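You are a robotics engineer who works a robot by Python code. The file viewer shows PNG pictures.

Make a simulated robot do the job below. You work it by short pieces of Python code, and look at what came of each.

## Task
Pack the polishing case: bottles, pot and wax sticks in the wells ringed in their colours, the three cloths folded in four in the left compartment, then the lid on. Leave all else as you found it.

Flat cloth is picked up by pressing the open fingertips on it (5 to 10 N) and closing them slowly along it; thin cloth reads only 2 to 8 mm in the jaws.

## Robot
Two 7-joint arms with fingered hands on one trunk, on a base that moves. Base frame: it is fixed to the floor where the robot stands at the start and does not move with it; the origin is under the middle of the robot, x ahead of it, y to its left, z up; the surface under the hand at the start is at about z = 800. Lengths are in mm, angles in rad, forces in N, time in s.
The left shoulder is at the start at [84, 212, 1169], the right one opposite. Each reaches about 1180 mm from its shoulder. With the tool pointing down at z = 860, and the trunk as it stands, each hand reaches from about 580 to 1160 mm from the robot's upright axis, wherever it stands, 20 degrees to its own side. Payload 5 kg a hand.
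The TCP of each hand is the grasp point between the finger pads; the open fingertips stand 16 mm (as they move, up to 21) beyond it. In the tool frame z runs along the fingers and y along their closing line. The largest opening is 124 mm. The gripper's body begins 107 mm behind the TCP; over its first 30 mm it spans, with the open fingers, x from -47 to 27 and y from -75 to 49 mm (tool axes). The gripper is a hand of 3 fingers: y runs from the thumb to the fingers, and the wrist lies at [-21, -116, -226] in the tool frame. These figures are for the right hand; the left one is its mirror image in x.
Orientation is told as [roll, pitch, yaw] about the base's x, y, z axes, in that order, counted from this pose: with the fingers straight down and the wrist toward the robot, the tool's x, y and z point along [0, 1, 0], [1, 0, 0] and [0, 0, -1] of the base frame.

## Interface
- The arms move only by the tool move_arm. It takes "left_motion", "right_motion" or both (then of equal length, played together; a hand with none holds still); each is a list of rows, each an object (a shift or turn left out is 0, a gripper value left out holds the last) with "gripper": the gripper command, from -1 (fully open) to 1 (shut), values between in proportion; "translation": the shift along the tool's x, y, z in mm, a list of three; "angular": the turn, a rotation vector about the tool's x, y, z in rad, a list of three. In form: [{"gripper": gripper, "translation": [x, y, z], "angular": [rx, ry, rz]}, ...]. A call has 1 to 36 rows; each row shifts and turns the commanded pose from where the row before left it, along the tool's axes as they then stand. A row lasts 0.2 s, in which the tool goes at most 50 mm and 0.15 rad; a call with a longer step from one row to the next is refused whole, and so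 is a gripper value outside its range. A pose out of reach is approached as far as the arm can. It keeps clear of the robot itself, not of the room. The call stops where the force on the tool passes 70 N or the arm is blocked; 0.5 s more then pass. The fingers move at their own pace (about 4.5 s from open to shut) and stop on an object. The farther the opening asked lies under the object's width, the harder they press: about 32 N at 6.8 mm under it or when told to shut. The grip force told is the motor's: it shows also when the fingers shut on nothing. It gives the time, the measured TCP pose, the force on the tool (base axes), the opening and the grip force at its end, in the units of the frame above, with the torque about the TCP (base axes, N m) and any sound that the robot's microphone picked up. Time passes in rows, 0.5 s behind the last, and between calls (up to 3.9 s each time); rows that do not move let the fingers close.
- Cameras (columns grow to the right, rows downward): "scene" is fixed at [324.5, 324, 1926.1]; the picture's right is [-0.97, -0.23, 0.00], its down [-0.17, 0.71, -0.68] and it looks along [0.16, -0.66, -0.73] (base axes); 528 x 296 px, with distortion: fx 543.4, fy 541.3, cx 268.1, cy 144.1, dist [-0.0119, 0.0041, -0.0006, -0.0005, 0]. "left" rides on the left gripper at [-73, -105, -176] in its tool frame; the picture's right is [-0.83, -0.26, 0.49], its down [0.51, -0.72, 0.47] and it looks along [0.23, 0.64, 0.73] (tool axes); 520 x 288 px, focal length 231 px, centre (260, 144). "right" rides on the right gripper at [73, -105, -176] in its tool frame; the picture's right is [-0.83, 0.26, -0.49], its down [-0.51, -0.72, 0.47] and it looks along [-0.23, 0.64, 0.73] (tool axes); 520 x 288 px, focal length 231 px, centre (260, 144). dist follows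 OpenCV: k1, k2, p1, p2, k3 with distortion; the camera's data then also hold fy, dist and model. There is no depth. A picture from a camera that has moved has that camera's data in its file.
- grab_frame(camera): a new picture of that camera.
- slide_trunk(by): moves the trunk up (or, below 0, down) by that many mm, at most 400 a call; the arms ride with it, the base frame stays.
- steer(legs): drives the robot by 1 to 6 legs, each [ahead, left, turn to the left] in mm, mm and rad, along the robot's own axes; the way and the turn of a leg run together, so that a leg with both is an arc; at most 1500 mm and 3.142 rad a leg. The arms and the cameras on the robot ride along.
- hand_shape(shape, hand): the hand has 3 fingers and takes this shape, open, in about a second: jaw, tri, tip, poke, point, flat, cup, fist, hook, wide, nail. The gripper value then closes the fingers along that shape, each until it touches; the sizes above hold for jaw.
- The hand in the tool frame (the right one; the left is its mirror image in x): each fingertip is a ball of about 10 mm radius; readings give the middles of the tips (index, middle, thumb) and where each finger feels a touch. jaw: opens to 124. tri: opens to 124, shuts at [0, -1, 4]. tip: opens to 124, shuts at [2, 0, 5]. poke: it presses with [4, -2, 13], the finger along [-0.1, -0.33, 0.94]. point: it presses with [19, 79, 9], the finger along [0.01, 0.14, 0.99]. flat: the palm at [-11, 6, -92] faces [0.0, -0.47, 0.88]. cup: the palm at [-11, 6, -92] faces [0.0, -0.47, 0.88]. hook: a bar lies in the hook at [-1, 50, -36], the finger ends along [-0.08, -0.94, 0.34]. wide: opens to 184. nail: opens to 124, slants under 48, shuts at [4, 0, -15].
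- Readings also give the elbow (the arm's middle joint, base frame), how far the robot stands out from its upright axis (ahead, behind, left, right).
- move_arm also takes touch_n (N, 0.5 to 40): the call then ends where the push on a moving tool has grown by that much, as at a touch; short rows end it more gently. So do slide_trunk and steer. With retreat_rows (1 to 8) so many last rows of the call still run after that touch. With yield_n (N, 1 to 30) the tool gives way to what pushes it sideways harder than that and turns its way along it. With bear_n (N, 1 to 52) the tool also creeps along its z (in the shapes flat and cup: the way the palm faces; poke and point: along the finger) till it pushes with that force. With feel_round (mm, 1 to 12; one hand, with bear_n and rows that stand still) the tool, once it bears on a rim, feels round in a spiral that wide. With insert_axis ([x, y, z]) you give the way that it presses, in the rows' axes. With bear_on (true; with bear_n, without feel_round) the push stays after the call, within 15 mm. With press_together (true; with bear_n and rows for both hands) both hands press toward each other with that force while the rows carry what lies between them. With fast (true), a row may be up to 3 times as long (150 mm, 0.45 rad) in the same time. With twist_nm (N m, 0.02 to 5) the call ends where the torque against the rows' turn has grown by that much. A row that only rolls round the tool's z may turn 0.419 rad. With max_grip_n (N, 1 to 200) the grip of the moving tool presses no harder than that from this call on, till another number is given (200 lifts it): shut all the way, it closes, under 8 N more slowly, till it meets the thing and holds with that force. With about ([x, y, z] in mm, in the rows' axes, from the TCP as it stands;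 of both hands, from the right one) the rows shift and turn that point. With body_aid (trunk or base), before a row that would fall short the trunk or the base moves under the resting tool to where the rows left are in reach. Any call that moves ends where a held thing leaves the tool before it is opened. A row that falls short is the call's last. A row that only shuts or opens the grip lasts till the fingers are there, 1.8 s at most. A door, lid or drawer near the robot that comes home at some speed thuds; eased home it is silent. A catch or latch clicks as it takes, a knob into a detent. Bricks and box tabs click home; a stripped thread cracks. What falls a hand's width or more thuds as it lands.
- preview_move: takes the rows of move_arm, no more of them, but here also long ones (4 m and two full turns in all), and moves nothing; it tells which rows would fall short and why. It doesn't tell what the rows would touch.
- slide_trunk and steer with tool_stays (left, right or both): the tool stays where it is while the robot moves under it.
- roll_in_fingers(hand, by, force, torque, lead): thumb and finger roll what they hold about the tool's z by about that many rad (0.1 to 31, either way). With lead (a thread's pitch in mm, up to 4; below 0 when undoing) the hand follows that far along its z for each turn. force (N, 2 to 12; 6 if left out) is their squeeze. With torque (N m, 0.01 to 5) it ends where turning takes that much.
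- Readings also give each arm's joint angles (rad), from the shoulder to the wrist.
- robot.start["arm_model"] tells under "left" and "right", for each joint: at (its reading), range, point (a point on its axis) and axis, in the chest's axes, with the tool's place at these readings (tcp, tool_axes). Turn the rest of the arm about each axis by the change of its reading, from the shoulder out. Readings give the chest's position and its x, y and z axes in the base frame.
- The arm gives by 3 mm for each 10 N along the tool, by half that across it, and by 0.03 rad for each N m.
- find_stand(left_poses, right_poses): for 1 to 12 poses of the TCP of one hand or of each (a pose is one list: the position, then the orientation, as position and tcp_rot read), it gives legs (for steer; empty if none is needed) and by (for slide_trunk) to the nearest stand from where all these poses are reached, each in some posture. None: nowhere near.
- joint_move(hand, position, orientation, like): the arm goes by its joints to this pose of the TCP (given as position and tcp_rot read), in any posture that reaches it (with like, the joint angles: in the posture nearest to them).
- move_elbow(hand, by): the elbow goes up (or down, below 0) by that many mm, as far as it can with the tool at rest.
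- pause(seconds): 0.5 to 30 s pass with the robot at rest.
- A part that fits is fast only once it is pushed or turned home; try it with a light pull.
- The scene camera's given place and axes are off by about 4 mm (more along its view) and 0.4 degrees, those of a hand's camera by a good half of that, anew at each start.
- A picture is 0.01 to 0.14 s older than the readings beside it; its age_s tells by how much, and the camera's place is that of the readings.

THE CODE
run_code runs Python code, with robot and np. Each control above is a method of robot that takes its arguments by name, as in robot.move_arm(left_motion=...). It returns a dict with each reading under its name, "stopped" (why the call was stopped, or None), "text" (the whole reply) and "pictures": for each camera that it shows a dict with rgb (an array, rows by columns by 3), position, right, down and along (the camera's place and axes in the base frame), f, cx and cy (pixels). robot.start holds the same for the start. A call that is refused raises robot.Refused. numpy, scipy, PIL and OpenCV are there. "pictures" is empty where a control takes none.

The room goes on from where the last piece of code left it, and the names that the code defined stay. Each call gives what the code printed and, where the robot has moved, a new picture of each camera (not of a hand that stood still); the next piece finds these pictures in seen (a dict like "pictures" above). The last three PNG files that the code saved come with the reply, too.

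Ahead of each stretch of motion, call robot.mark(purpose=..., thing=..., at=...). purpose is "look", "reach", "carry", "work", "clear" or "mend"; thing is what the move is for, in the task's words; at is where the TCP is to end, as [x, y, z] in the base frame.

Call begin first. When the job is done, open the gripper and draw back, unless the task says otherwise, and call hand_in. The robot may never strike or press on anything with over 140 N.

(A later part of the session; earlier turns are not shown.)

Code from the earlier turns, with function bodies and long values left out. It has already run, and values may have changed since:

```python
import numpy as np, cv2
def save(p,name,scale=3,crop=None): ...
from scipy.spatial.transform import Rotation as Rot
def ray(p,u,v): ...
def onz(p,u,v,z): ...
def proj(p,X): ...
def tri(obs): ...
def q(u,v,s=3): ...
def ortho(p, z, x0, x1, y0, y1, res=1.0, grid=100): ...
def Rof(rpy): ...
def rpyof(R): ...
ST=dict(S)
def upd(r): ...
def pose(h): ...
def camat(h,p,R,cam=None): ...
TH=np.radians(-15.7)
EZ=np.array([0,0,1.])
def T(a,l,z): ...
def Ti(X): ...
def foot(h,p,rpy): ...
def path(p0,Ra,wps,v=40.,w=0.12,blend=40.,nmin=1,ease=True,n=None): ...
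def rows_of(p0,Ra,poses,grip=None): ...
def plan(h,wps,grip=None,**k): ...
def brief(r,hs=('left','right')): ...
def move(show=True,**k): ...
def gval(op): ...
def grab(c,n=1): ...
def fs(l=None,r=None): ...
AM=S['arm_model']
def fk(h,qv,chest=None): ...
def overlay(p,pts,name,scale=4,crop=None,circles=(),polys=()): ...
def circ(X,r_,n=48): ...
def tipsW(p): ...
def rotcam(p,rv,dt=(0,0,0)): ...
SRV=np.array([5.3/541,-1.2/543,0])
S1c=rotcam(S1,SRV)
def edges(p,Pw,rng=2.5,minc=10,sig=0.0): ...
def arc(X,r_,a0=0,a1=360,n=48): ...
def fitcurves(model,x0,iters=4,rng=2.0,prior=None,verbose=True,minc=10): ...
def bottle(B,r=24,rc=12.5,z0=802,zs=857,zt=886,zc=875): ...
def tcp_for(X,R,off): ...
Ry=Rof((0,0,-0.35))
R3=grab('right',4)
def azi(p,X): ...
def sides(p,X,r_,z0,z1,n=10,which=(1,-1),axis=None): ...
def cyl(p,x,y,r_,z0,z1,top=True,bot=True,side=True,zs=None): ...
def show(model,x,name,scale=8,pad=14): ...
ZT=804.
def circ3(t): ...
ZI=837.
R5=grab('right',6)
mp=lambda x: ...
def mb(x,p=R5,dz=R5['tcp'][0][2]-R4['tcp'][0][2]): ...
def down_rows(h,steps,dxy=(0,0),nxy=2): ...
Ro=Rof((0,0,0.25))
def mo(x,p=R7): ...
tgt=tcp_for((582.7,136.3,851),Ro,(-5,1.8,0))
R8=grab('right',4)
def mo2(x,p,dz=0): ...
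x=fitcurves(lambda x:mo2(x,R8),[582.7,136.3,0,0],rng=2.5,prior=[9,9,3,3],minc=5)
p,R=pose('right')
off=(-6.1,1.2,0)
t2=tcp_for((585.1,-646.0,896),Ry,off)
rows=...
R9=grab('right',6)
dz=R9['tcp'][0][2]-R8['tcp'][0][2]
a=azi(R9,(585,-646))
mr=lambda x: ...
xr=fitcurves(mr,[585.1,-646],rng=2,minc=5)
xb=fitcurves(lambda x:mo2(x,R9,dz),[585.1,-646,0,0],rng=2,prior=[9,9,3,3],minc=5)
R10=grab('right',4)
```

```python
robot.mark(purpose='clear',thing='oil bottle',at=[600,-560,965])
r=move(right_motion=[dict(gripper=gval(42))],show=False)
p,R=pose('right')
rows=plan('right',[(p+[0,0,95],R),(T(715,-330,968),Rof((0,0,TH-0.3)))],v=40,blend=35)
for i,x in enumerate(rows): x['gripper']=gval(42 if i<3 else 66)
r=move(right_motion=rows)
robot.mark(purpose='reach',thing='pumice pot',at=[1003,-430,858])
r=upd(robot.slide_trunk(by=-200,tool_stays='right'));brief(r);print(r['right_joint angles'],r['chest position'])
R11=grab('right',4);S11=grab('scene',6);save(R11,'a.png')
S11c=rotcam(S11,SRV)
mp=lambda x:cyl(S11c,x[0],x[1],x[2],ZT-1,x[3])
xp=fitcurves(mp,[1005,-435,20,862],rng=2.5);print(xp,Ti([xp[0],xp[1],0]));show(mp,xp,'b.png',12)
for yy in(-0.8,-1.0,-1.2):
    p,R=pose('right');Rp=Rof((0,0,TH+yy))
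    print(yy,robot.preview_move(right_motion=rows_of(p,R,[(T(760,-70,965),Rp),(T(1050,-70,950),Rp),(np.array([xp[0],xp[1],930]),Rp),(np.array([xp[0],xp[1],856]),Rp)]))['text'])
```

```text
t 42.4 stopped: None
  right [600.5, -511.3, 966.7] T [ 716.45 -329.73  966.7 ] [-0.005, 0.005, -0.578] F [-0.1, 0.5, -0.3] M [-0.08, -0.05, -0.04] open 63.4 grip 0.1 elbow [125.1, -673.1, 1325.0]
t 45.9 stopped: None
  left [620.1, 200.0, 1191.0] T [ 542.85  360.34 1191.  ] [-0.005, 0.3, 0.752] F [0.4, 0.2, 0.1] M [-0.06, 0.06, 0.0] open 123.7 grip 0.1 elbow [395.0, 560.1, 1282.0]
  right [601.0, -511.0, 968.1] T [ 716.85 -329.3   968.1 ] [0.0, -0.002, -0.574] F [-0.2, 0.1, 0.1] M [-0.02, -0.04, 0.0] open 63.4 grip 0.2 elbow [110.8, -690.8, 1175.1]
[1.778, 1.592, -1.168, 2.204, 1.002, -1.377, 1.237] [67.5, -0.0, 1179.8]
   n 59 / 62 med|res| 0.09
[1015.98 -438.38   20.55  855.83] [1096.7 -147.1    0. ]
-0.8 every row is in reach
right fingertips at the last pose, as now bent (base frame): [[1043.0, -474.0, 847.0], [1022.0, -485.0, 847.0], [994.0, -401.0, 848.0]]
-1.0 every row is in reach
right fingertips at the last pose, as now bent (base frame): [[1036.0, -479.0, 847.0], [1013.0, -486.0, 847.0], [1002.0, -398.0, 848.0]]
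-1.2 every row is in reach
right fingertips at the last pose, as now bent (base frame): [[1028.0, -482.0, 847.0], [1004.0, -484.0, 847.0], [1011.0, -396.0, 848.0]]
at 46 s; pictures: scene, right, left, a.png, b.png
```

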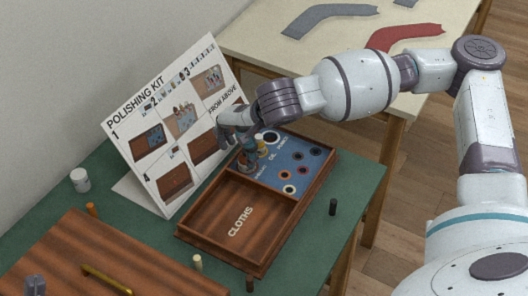

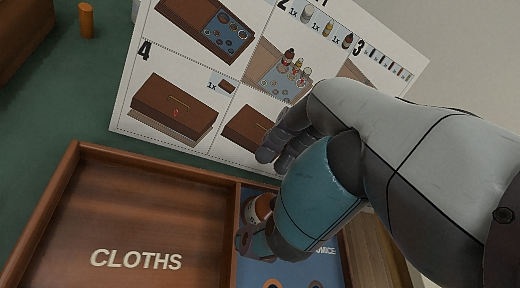

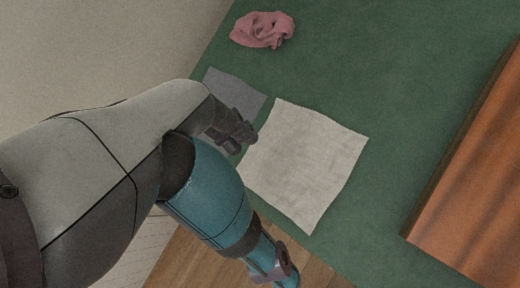

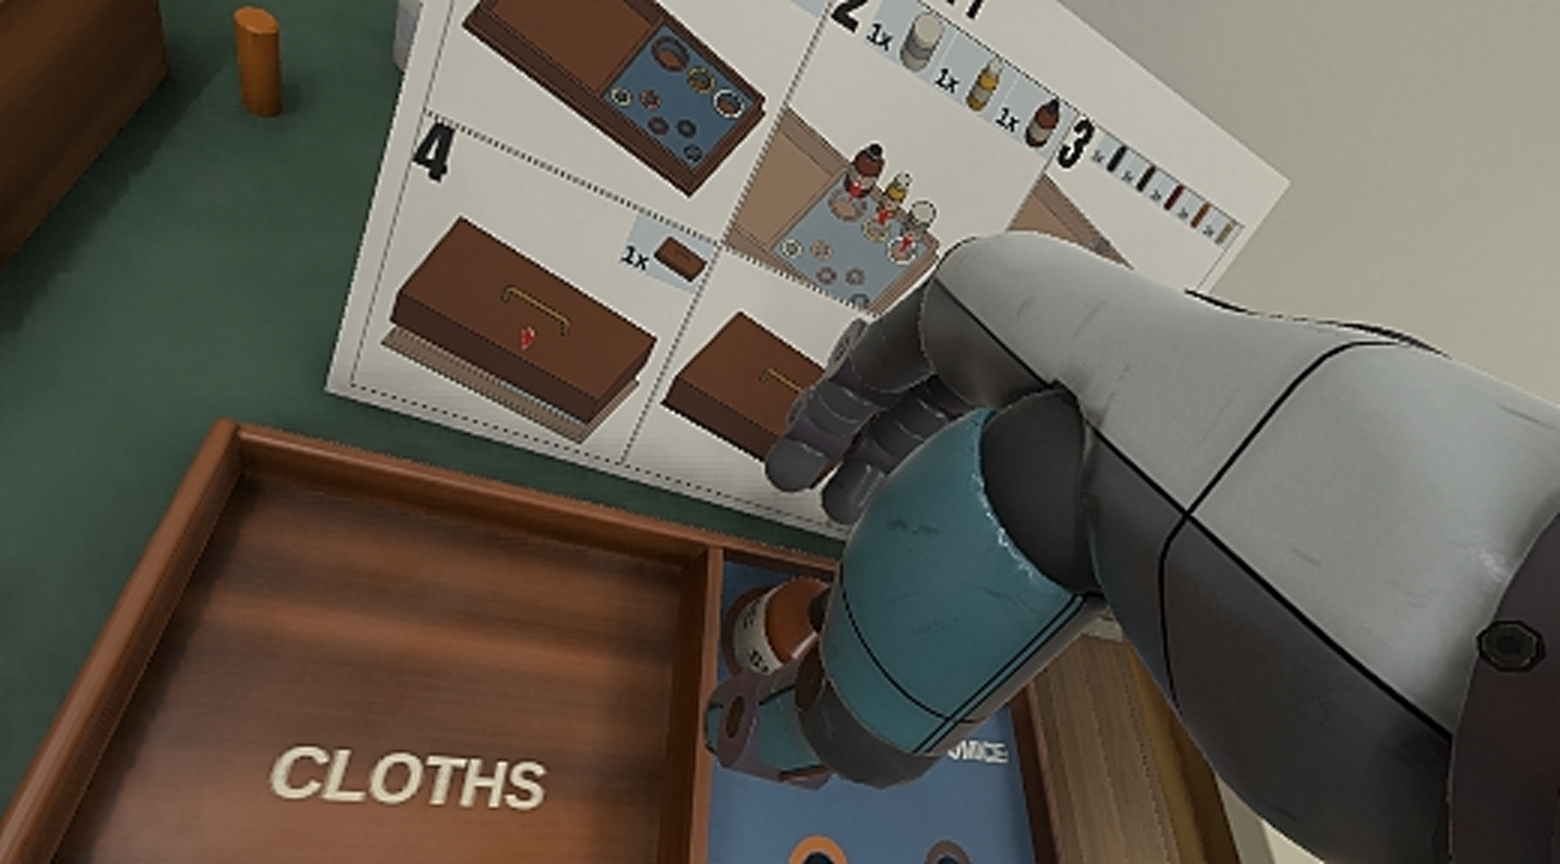

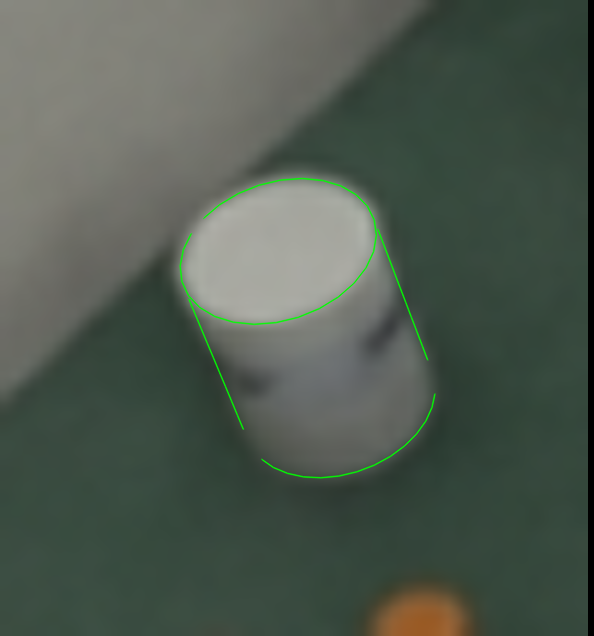

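```python
CARD=dict(BL=onz(S1c,*q(503,658),804),TL=onz(S1c,*q(303,373),1071),TR=onz(S1c,*q(630,94),1071),BR=onz(S1c,*q(776,362),804))
for k,v in CARD.items(): print(k,Ti(v))
print('BL tri',Ti(tri([(R11,*q(326,390)),(R5,*q(240,220))])[0]))
u=np.linspace(0,1,30)[:,None,None];w=np.linspace(0,1,30)[None,:,None]
CP=((1-u)*((1-w)*CARD['BL']+w*CARD['BR'])+u*((1-w)*CARD['TL']+w*CARD['TR'])).reshape(-1,3)
def ik(h,q0,p,R,chest=None,elz=None,it=60):
    qv=np.array(q0,float);rg=np.array(AM[h]['range'])
    for i in range(it):
        pp,RR,pts,axs=fk(h,qv,chest)
        e=np.r_[p-pp,300*Rot.from_matrix(R@RR.T).as_rotvec()]
        J=np.array([np.r_[np.cross(a,pp-c),300*a] for a,c in zip(axs,pts)]).T
        if elz is not None:
            e=np.r_[e,0.05*(elz-pts[3][2])];J=np.vstack([J,[0.05*np.cross(a,pts[3]-c)[2] if j<3 else 0 for j,(a,c) in enumerate(zip(axs,pts))]])
        dq=J.T@np.linalg.solve(J@J.T+25*np.eye(len(e)),e)
        qv=np.clip(qv+np.clip(dq,-.2,.2),rg[:,0],rg[:,1])
        if np.linalg.norm(e)<0.2: break
    return qv,np.linalg.norm(e[:6])
def spheres(h,qv,chest=None,op=60):
    p,R,pts,_=fk(h,qv,chest);m=1 if h=='right' else -1;o=[]
    for t in np.linspace(0,1,8): o.append((pts[1]+t*(pts[3]-pts[1]),65,'upper'))
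    o.append((pts[3],85,'elbow'))
    for t in np.linspace(0,1,10): o.append((pts[4]+t*(pts[5]-pts[4]),62 if t<0.72 else 45,'fore'))
    o.append((pts[5],58,'wrist'));o.append((pts[6],42,'wrist2'))
    for c,r_,n in [((73,-105,-176),24,'cam'),((-10,-25,-125),45,'palm'),((-5,15,-90),35,'palm2'),((-4,op/2+18,-35),25,'knuckle'),((0,-op/2-15,-60),22,'thumb'),((8,op/2+10,4),11,'tip'),((-16,op/2+10,4),11,'tip'),((0,-op/2-10,4),11,'tip')]:
        o.append((p+R@(np.array(c)*[m,1,1]),r_,n))
    return o
def clear(h,qv,pts=None,chest=None,op=60):
    pts=CP if pts is None else pts
    return min((round(float(np.linalg.norm(pts-c,axis=1).min()-r_)),n) for c,r_,n in spheres(h,qv,chest,op))
POT=np.array([1016,-438.4,0])
for yy in(-0.8,-1.05):
  for elz in(1100,1180,1260):
    Rp=Rof((0,0,TH+yy));p,R=pose('right');qv=ST['right_joint angles'];out=[]
    for pp,RR in path(p,R,[(T(790,-60,965),Rof((0,0,TH-0.6))),(T(1070,-50,950),Rp),(POT+[0,0,915],Rp),(POT+[0,0,853],Rp)],v=60,blend=60):
        qv,e=ik('right',qv,pp,RR,elz=elz);out.append(clear('right',qv))
    print(yy,elz,out,e,qv)
```

```text
BL [ 837.17 -170.42  804.  ]
TL [ 977.93 -171.99 1071.  ]
TR [ 962.65 -590.25 1071.  ]
BR [ 816.06 -590.46  804.  ]
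BL tri [ 829.64 -173.04  815.39]
-0.8 1100 [(123, 'knuckle'), (113, 'tip'), (102, 'tip'), (91, 'tip'), (90, 'knuckle'), (81, 'knuckle'), (61, 'knuckle'), (62, 'knuckle'), (75, 'palm2'), (88, 'palm'), (79, 'palm'), (40, 'fore'), (20, 'fore'), (12, 'fore')] 0.034219208058222296 [ 1.95  0.54 -1.37  0.82  0.75 -1.41  1.4 ]
-0.8 1180 [(123, 'knuckle'), (113, 'tip'), (102, 'tip'), (91, 'tip'), (90, 'knuckle'), (81, 'knuckle'), (61, 'knuckle'), (62, 'knuckle'), (75, 'palm2'), (88, 'palm'), (79, 'palm'), (52, 'fore'), (29, 'fore'), (20, 'fore')] 0.05500799295013847 [ 2.18  0.52 -2.    0.82  1.22 -1.22  1.53]
-0.8 1260 [(120, 'knuckle'), (110, 'knuckle'), (102, 'tip'), (91, 'tip'), (90, 'knuckle'), (81, 'knuckle'), (61, 'knuckle'), (62, 'knuckle'), (75, 'palm2'), (88, 'palm'), (79, 'palm'), (54, 'wrist2'), (46, 'wrist2'), (60, 'fore')] 55.867166545571834 [ 2.38  0.36 -2.57  0.82  1.78 -0.97  1.55]
-1.05 1100 [(123, 'knuckle'), (113, 'tip'), (102, 'tip'), (91, 'tip'), (90, 'knuckle'), (81, 'knuckle'), (59, 'knuckle'), (57, 'knuckle'), (73, 'palm2'), (92, 'palm2'), (86, 'palm'), (48, 'fore'), (27, 'fore'), (21, 'fore')] 0.029365702453688435 [ 1.95  0.44 -1.32  0.65  0.69 -1.52  1.54]
-1.05 1180 [(123, 'knuckle'), (113, 'tip'), (102, 'tip'), (91, 'tip'), (90, 'knuckle'), (81, 'knuckle'), (59, 'knuckle'), (57, 'knuckle'), (73, 'palm2'), (92, 'palm2'), (86, 'palm'), (59, 'fore'), (37, 'fore'), (30, 'fore')] 0.06062347137368202 [ 2.19  0.4  -2.12  0.65  1.37 -1.31  1.67]
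-1.05 1260 [(120, 'knuckle'), (110, 'knuckle'), (102, 'tip'), (91, 'tip'), (90, 'knuckle'), (81, 'knuckle'), (59, 'knuckle'), (57, 'knuckle'), (73, 'palm2'), (92, 'palm2'), (86, 'palm'), (74, 'palm'), (87, 'fore'), (91, 'fore')] 109.77713220576246 [ 2.34  0.27 -2.57  0.67  1.96 -1.12  1.65]
at 46 s; pictures: none, as the robot has not moved
```

```python
ch=(np.array(ST['chest position']),np.array(ST['chest axes']).T)
for sh in[(0,120),(0,180),(0,230)]:
  c2=(ch[0]+T(*sh,0),ch[1])
  for yy in(-0.8,):
    for elz in(1100,1180):
      Rp=Rof((0,0,TH+yy));p,R=pose('right');p=p+T(*sh,0);qv=ST['right_joint angles'];out=[]
      for pp,RR in path(p,R,[(T(790,-50,965),Rof((0,0,TH-0.6))),(T(1070,-50,950),Rp),(POT+[0,0,915],Rp),(POT+[0,0,853],Rp)],v=60,blend=60):
        qv,e=ik('right',qv,pp,RR,elz=elz,chest=c2);out.append(clear('right',qv,chest=c2))
      print(sh,yy,elz,out,e,qv)
mr_=lambda x:cyl(R3,x[0],x[1],8.5,ZT,x[2])
c=onz(R3,*q(38,362),858);xred=fitcurves(mr_,[c[0],c[1],858],rng=3);print('red',xred,Ti([xred[0],xred[1],0]))
mr_=lambda x:cyl(R11,x[0],x[1],8.5,ZT,858)+cyl(S11c,x[0],x[1],8.5,ZT,857,bot=False,zs=(835,853))
c=onz(R11,*q(256,17),858);xor=fitcurves(mr_,[c[0],c[1]],rng=3);print('orange',xor,Ti([xor[0],xor[1],0]))
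print('lid near right top',Ti(tri([(R3,*q(322,131)),(S1c,*q(688,868))])[0]),'bottom',Ti(onz(R3,*q(318,301),ZT)),'far right bottom',Ti(onz(R11,*q(168,75),ZT)),'far right top',Ti(onz(S1c,*q(219,622),893)))
```

```text
(0, 120) -0.8 1100 [(124, 'knuckle'), (108, 'tip'), (101, 'knuckle'), (91, 'knuckle'), (69, 'knuckle'), (65, 'knuckle'), (76, 'palm2'), (89, 'palm'), (80, 'palm'), (49, 'fore'), (30, 'fore'), (22, 'fore')] 0.031563945512857634 [ 1.93  0.7  -1.35  0.86  0.77 -1.34  1.31]
(0, 120) -0.8 1180 [(124, 'knuckle'), (108, 'tip'), (101, 'knuckle'), (91, 'knuckle'), (69, 'knuckle'), (65, 'knuckle'), (76, 'palm2'), (89, 'palm'), (80, 'palm'), (54, 'wrist2'), (38, 'fore'), (30, 'fore')] 0.050325765075758915 [ 2.19  0.68 -1.99  0.86  1.2  -1.15  1.43]
(0, 180) -0.8 1100 [(126, 'knuckle'), (113, 'knuckle'), (102, 'knuckle'), (85, 'knuckle'), (65, 'knuckle'), (68, 'knuckle'), (79, 'palm2'), (89, 'palm'), (78, 'palm'), (53, 'wrist2'), (36, 'fore'), (29, 'fore')] 0.03297943061603583 [ 1.91  0.75 -1.33  0.83  0.79 -1.29  1.24]
(0, 180) -0.8 1180 [(126, 'knuckle'), (113, 'knuckle'), (102, 'knuckle'), (85, 'knuckle'), (65, 'knuckle'), (68, 'knuckle'), (79, 'palm2'), (89, 'palm'), (78, 'palm'), (53, 'wrist2'), (42, 'wrist2'), (36, 'fore')] 0.05436119049406595 [ 2.19  0.73 -2.01  0.83  1.22 -1.1   1.36]
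(0, 230) -0.8 1100 [(136, 'knuckle'), (124, 'knuckle'), (107, 'knuckle'), (85, 'knuckle'), (65, 'knuckle'), (68, 'knuckle'), (79, 'palm2'), (89, 'palm'), (78, 'palm'), (53, 'wrist2'), (42, 'fore'), (35, 'fore')] 0.03949596853942451 [ 1.9   0.79 -1.3   0.79  0.79 -1.25  1.17]
(0, 230) -0.8 1180 [(136, 'knuckle'), (124, 'knuckle'), (107, 'knuckle'), (85, 'knuckle'), (65, 'knuckle'), (68, 'knuckle'), (79, 'palm2'), (89, 'palm'), (78, 'palm'), (53, 'wrist2'), (42, 'wrist2'), (38, 'wrist')] 0.068800867503887 [ 2.2   0.77 -2.03  0.79  1.26 -1.06  1.29]
   n 50 / 62 med|res| 0.30
red [ 450.39 -150.42  855.71] [474.29 -22.94   0.  ]
   n 102 / 110 med|res| 0.42
orange [ 940.7  -354.18] [1001.45  -86.41    0.  ]
lid near right top [570.27 -43.79 896.8 ] bottom [571.09 -45.16 804.  ] far right bottom [997.17 -45.8  804.  ] far right top [1004.09  -43.76  893.  ]
at 46 s; pictures: none, as the robot has not moved
```

```python
def spheres(h,qv,chest=None,op=60):
    p,R,pts,_=fk(h,qv,chest);m=1 if h=='right' else -1;o=[]
    for t in np.linspace(0,1,8): o.append((pts[1]+t*(pts[3]-pts[1]),65,'upper'))
    o.append((pts[3],85,'elbow'))
    for t,r_ in [(0,50),(.15,55),(.3,68),(.42,70),(.55,64),(.66,50),(.8,40),(.9,40)]: o.append((pts[4]+t*(pts[5]-pts[4]),r_,'fore'))
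    o.append((pts[5],55,'wrist'));o.append((pts[6],40,'wrist2'))
    for c,r_,n in [((73,-105,-176),24,'cam'),((-10,-25,-125),45,'palm'),((-5,15,-90),35,'palm2'),((-4,op/2+18,-35),25,'knuckle'),((0,-op/2-15,-60),22,'thumb'),((8,op/2+10,4),11,'tip'),((-16,op/2+10,4),11,'tip'),((0,-op/2-10,4),11,'tip')]:
        o.append((p+R@(np.array(c)*[m,1,1]),r_,n))
    return o
sp=spheres('right',R11['joints']);overlay(S11c,[],'a.png',3,None,[(c,r_) for c,r_,n in sp])
for sh in[(0,0),(0,150),(20,220)]:
  c2=(ch[0]+T(*sh,0),ch[1])
  for yy,rl in[(-1.05,0),(-1.3,0),(-0.8,0.2),(-1.05,0.2)]:
    out=[]
    for elz in(1100,1160):
      Rp=Rof((0,0,TH+yy))@Rot.from_rotvec([0,-rl,0]).as_matrix();qv=[1.95,0.54,-1.37,0.82,0.75,-1.41,1.4]
      qv,e=ik('right',qv,POT+[0,0,853],Rp,elz=elz,chest=c2);out.append((clear('right',qv,chest=c2),round(e),round(qv[3],2)))
    print(sh,yy,rl,out,Ti(fk('right',qv,c2)[2][5]))
```

```text
(0, 0) -1.05 0 [((28, 'fore'), 0, np.float64(0.65)), ((36, 'fore'), 0, np.float64(0.65))] [1020.57  -57.25 1078.52]
(0, 0) -1.3 0 [((51, 'fore'), 0, np.float64(0.26)), ((61, 'fore'), 10, np.float64(0.27))] [1044.51  -39.03 1080.06]
(0, 0) -0.8 0.2 [((34, 'fore'), 0, np.float64(0.5)), ((43, 'fore'), 0, np.float64(0.5))] [1033.15  -47.38 1078.27]
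(0, 0) -1.05 0.2 [((51, 'fore'), 67, np.float64(0.23)), ((89, 'fore'), 99, np.float64(0.11))] [1034.69   -1.57 1042.6 ]
(0, 150) -1.05 0 [((43, 'fore'), 0, np.float64(0.72)), ((50, 'fore'), 0, np.float64(0.72))] [1020.57  -57.26 1078.52]
(0, 150) -1.3 0 [((54, 'fore'), 0, np.float64(0.47)), ((62, 'fore'), 0, np.float64(0.47))] [1045.15  -41.2  1078.52]
(0, 150) -0.8 0.2 [((47, 'fore'), 0, np.float64(0.61)), ((54, 'fore'), 0, np.float64(0.61))] [1033.16  -47.38 1078.27]
(0, 150) -1.05 0.2 [((79, 'fore'), 5, np.float64(0.16)), ((84, 'fore'), 14, np.float64(0.17))] [1057.13  -31.22 1080.66]
(20, 220) -1.05 0 [((46, 'fore'), 0, np.float64(0.82)), ((52, 'fore'), 0, np.float64(0.82))] [1020.57  -57.26 1078.52]
(20, 220) -1.3 0 [((52, 'fore'), 0, np.float64(0.65)), ((58, 'fore'), 0, np.float64(0.65))] [1045.16  -41.21 1078.52]
(20, 220) -0.8 0.2 [((49, 'fore'), 0, np.float64(0.74)), ((55, 'fore'), 0, np.float64(0.74))] [1033.16  -47.38 1078.27]
(20, 220) -1.05 0.2 [((61, 'fore'), 0, np.float64(0.51)), ((67, 'fore'), 0, np.float64(0.51))] [1059.8   -34.75 1078.27]
at 46 s; pictures: a.png
```

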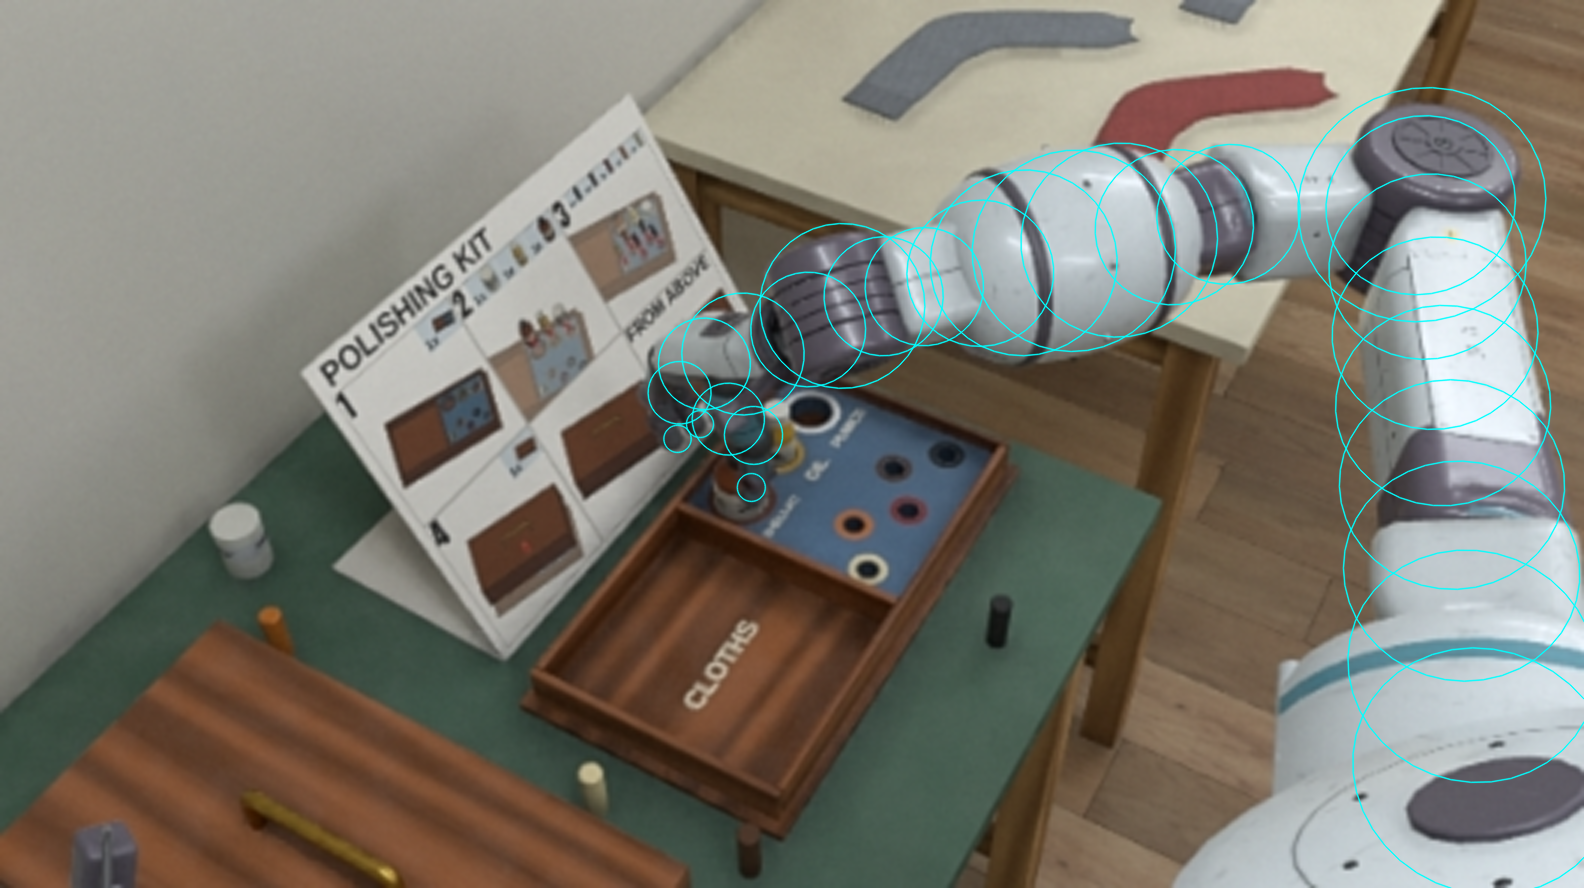

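```python
Rp=Rof((0,0,TH-1.15))
tgt=tcp_for(POT+[0,0,905],Rp,(-5,1.8,0))
rows=plan('right',[(T(775,-55,965),Rof((0,0,TH-0.65))),(T(1075,-40,955),Rp),(tgt,Rp)],grip=gval(70),v=42,blend=[70,55])
print(len(rows),robot.preview_move(right_motion=rows)['text'])
r=move(right_motion=rows)
print(ST['right_joint angles'],clear('right',ST['right_joint angles']))
R12=grab('right',4);S12=grab('scene',4)
overlay(R12,[],'a.png',3,polys=[circ(POT+[0,0,804],20),circ(POT+[0,0,857],20)]);save(S12,'b.png',5,(0,60,260,296))
```

```text
19 every row is in reach
right fingertips at the last pose, as now bent (base frame): [[1035.0, -479.0, 896.0], [1012.0, -482.0, 896.0], [1014.0, -394.0, 897.0]]
t 50.1 stopped: None
  right [1020.4, -437.3, 901.1] T [1100.66 -144.86  901.1 ] [-0.005, -0.002, -1.423] F [0.0, 0.3, 0.3] M [-0.03, 0.01, -0.01] open 69.3 grip 0.2 elbow [541.3, -356.0, 1141.0]
[2.065, 0.38, -1.496, 0.531, 0.85, -1.555, 1.585] (49, 'fore')
at 50 s; pictures: scene, right, a.png, b.png
```

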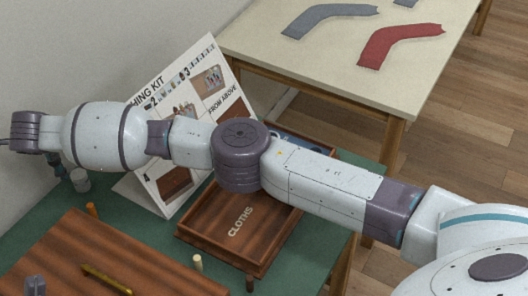

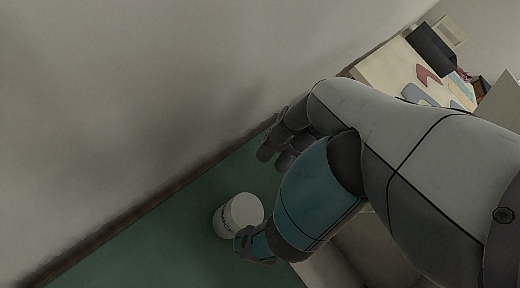

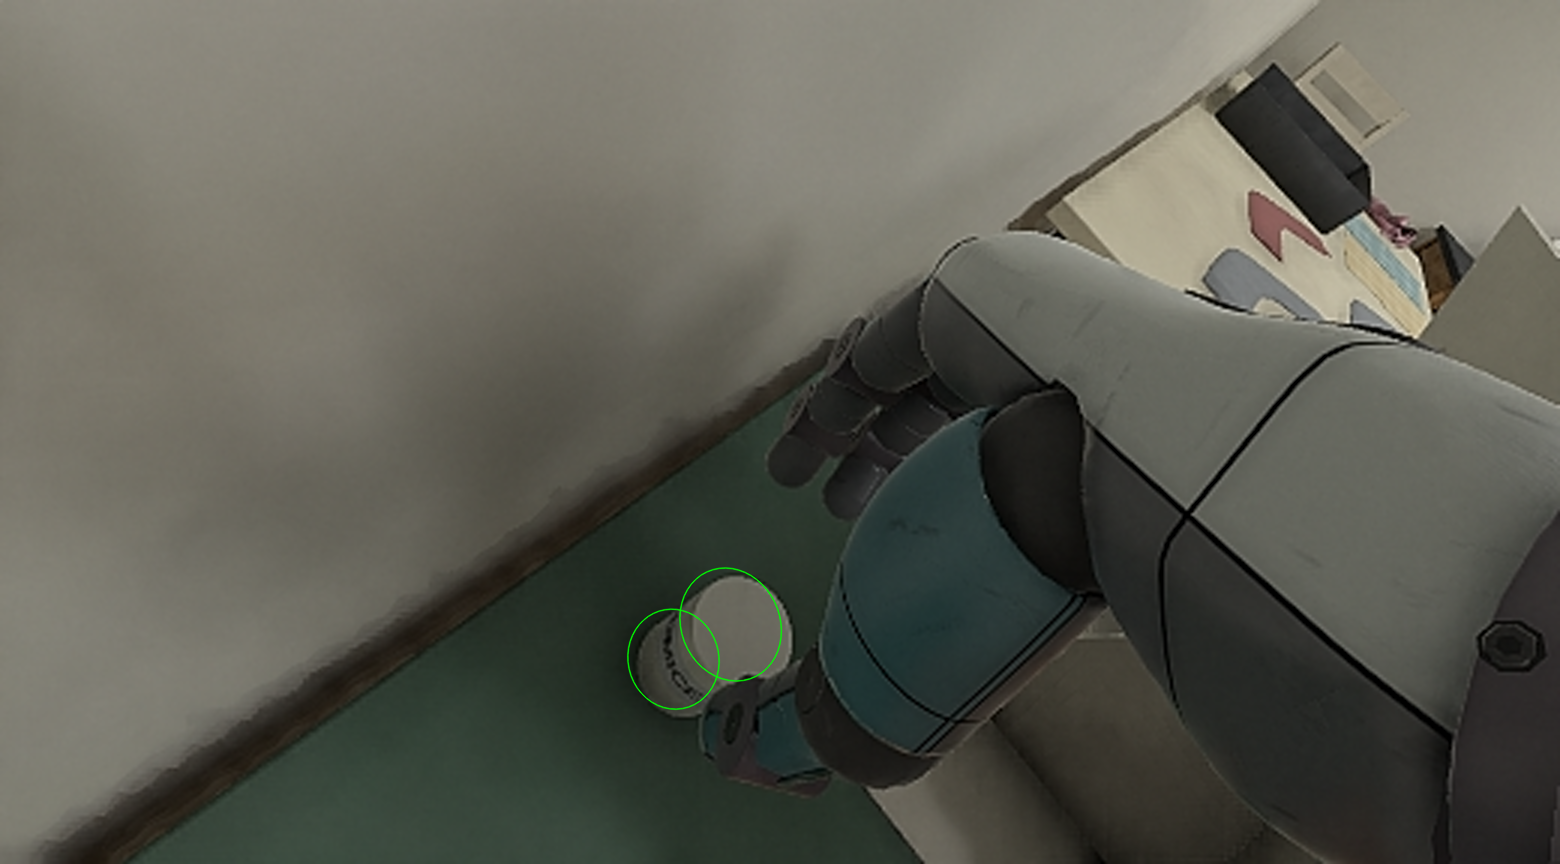

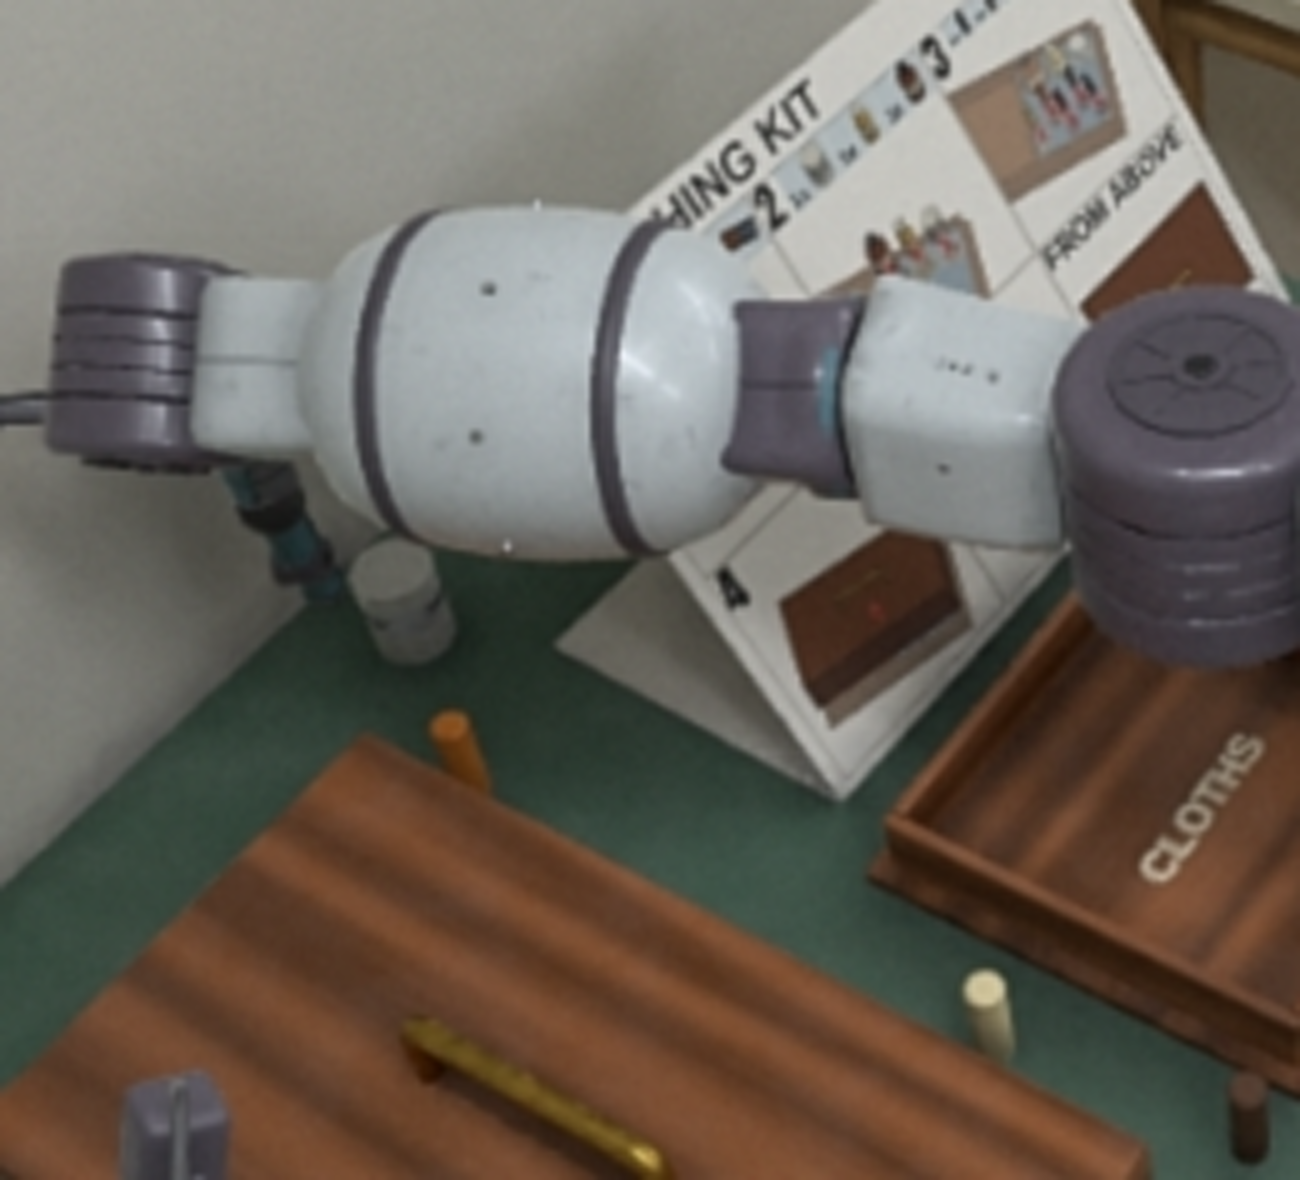

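```python
def mpot(x,p=R12):
    a=azi(p,x[:2])
    return [(p,arc((x[0],x[1],x[3]),x[2],a-130,a+100,30)),(p,arc((x[0],x[1],ZT),x[2]-0.3,a+105,a+230,20))]+sides(p,x[:2],x[2],808,853,which=(1,))
x=fitcurves(mpot,[1011,-438,20,857],rng=3,minc=5);print(x);show(mpot,x,'a.png',12);xpot=x
```

```text
n 54 / 60 med|res| 0.11
[1011.29 -437.48   19.83  858.55]
at 50 s; pictures: a.png
```

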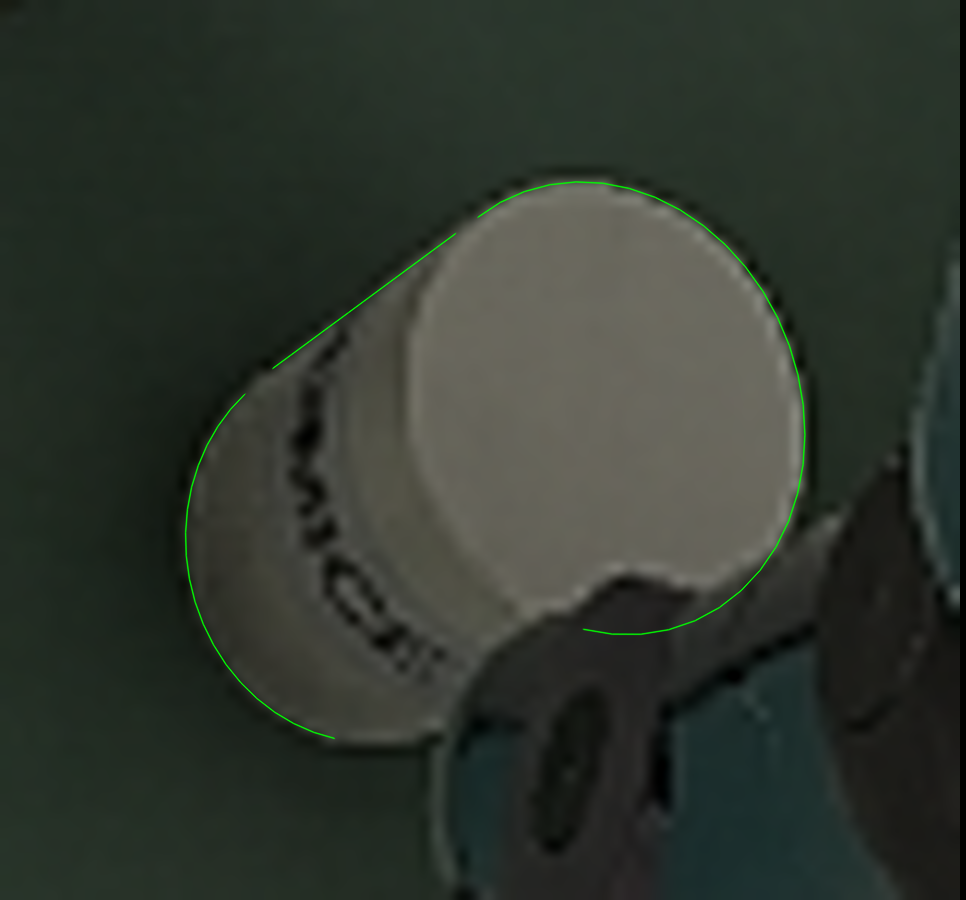

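```python
tgt=tcp_for((xpot[0],xpot[1],852),Rp,(-5,1.8,0))
rows=plan('right',[((tgt[0],tgt[1],882),Rp),(tgt,Rp)],grip=gval(60),v=18,blend=12)
rows+=[dict(gripper=1.0),dict(gripper=1.0)]
r=move(right_motion=rows,max_grip_n=14)
print(ST['right_fingertips'],ST.get('right_touch'),clear('right',ST['right_joint angles']))
if len(ST['right_touch'])==3: print(circ3(ST['right_touch']))
R13=grab('right',4)
def mpot2(x,p,dz=0):
    c=lambda z:(x[0]+x[2]*(z-804)/50,x[1]+x[3]*(z-804)/50,z+dz)
    a=azi(p,x[:2])
    return [(p,arc(c(804),19.5,a+105,a+205,20)),(p,arc(c(858.5),19.8,a+10,a+190,30))]+[(p,C+dz*EZ+[x[2]*.5,x[3]*.5,0]) for _,C in sides(p,x[:2],19.6,808,853,which=(1,))]
x=fitcurves(lambda x:mpot2(x,R13),[*xpot[:2],0,0],rng=2.5,prior=[9,9,3,3],minc=5);offp=R13['tcp'][1].T@(np.array([x[0],x[1],804])-R13['tcp'][0]);print(x,offp);show(lambda x:mpot2(x,R13),x,'a.png',12,25);
```

```text
t 53.3 stopped: None
  right [1015.8, -435.2, 851.6] T [1095.67 -144.09  851.6 ] [-0.005, 0.005, -1.433] F [0.0, 0.6, 0.2] M [-0.08, 0.0, -0.02] open 32.1 grip 9.8 elbow [540.1, -354.3, 1115.0]
[[8.2, 24.5, 4.6], [-15.7, 24.2, 4.7], [-0.4, -29.1, 4.0]] [[5.6, 16.4, 5.2], [-12.1, 18.0, 4.8], [-1.8, -21.6, 4.4]] (34, 'fore')
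(array([-4.92, -1.27]), np.float64(20.566067792020743))
   n 58 / 60 med|res| 0.15
[1010.54 -436.26    0.08    0.49] [-5.12  0.57 47.62]
at 53 s; pictures: scene, right, a.png
```

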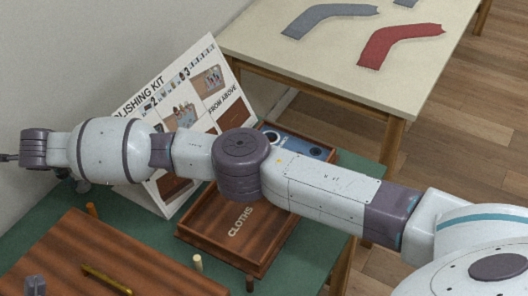

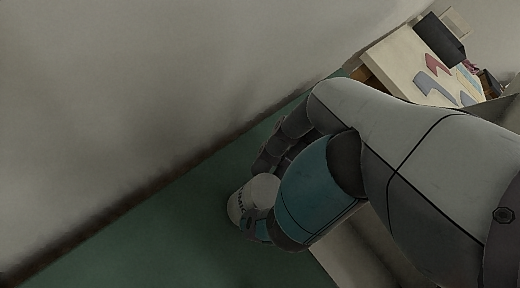

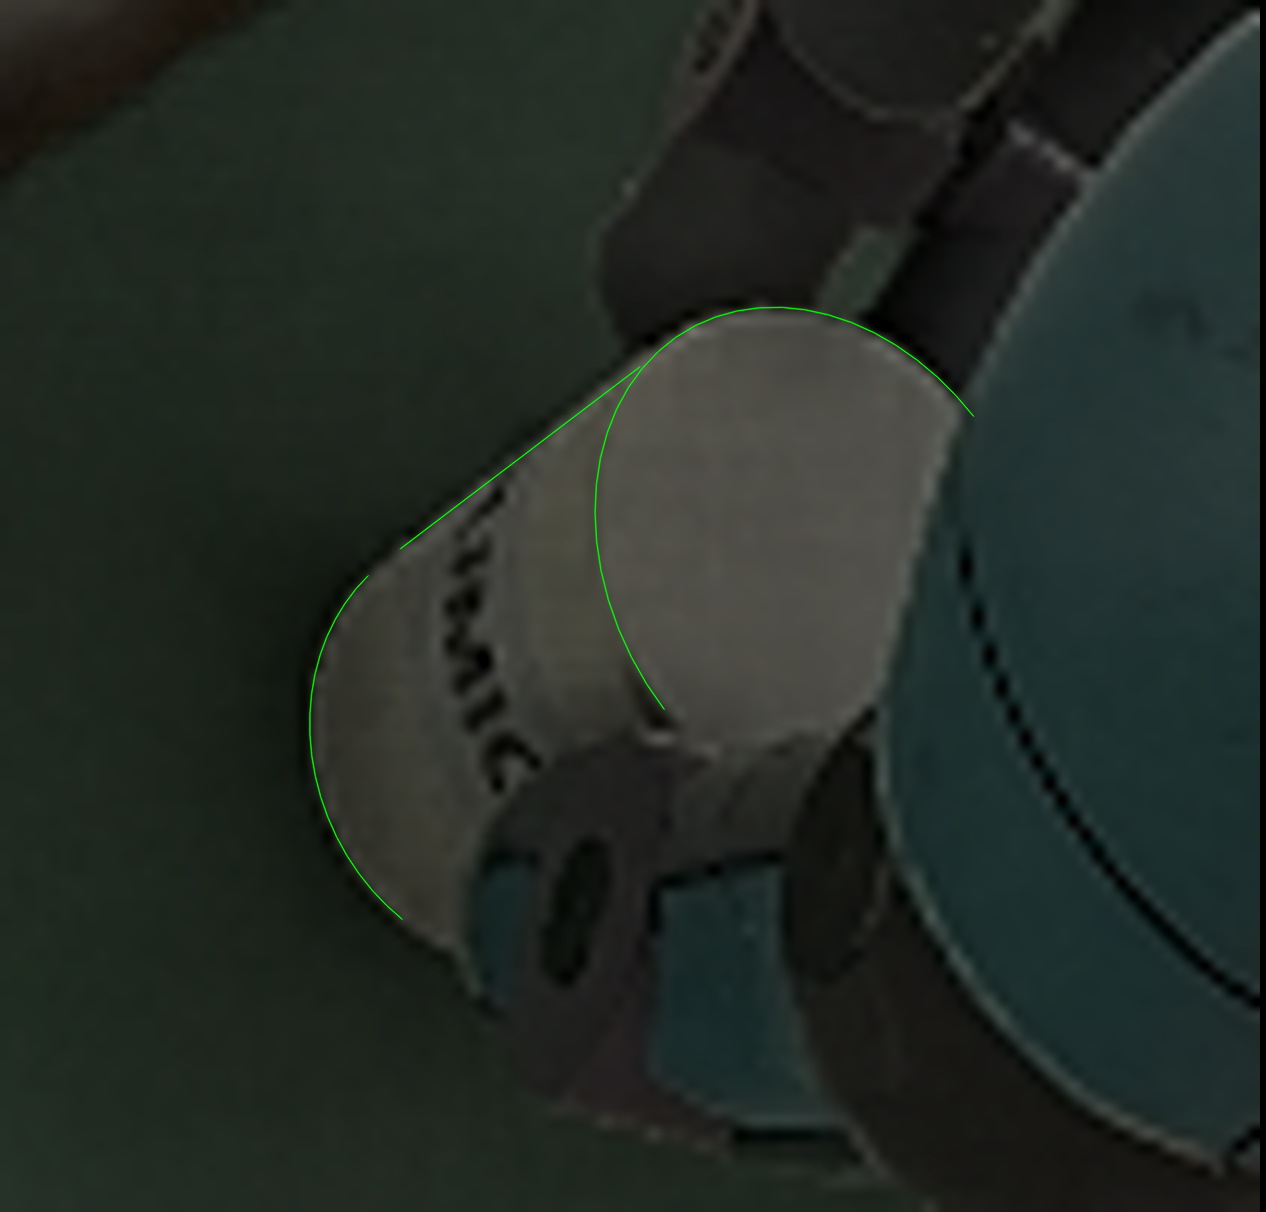

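```python
robot.mark(purpose='carry',thing='pumice pot',at=[570,-699,862])
p,R=pose('right')
Rw=Rof((0,0,-0.4))
t2=tcp_for((569,-703.7,897),Rw,(offp[0],offp[1],0))
rows=plan('right',[(p+[0,0,75],R),(T(1070,-45,972),R),(T(770,-55,975),Rof((0,0,TH-0.65))),((t2[0],t2[1],965),Rw),(t2,Rw)],v=44,blend=[35,55,80,35])
print(len(rows),robot.preview_move(right_motion=rows)['text'])
qv=ST['right_joint angles'];out=[]
for pp,RR in path(p,R,[(p+[0,0,75],R),(T(1070,-45,972),R),(T(770,-55,975),Rof((0,0,TH-0.65))),((t2[0],t2[1],965),Rw),(t2,Rw)],v=44,blend=[35,55,80,35]):
    qv,e=ik('right',qv,pp,RR,elz=1130);out.append(clear('right',qv,op=35)[0])
print(out)
if min(out)>28:
    r=move(right_motion=rows)
    R14=grab('right',6);S14=grab('scene',6)
    dz=R14['tcp'][0][2]-R13['tcp'][0][2]
    a=azi(R14,(569,-704))
    mr=lambda x:[(R14,arc((x[0],x[1],ZI),27.5,a+70,a+220,30)),(R14,arc((x[0],x[1],ZI),21.2,a+90,a+220,30))]
    xr=fitcurves(mr,[569,-703.7],rng=2.5,minc=5);print('ring',xr)
    c=R14['tcp'][0]+R14['tcp'][1]@offp
    xb=fitcurves(lambda x:mpot2(x,R14,dz),[c[0],c[1],0,0],rng=2,prior=[9,9,3,3],minc=5);print('pot',xb,c)
    show(lambda x:mr(xr)+mpot2(xb,R14,dz),0,'a.png',10,40);
```

```text
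25 every row is in reach
right fingertips at the last pose, as now bent (base frame): [[597.0, -703.0, 891.0], [589.0, -725.0, 891.0], [545.0, -690.0, 892.0]]
[39, 50, 72, 90, 95, 86, 74, 67, 69, 84, 102, 112, 113, 108, 107, 108, 108, 108, 109, 109, 109, 109, 102, 86, 77]
t 58.8 stopped: None
  right [571.4, -700.5, 896.0] T [ 739.64 -519.74  896.  ] [0.002, -0.002, -0.401] F [0.1, 0.2, -0.4] M [-0.03, 0.03, -0.02] open 31.5 grip 9.5 elbow [17.1, -687.1, 1177.0]
   n 60 / 60 med|res| 0.07
ring [ 569.81 -704.54]
   n 57 / 60 med|res| 0.08
pot [ 569.54 -704.24   -1.14   -1.06] [ 570.05 -705.39  848.37]
at 59 s; pictures: scene, right, a.png
```

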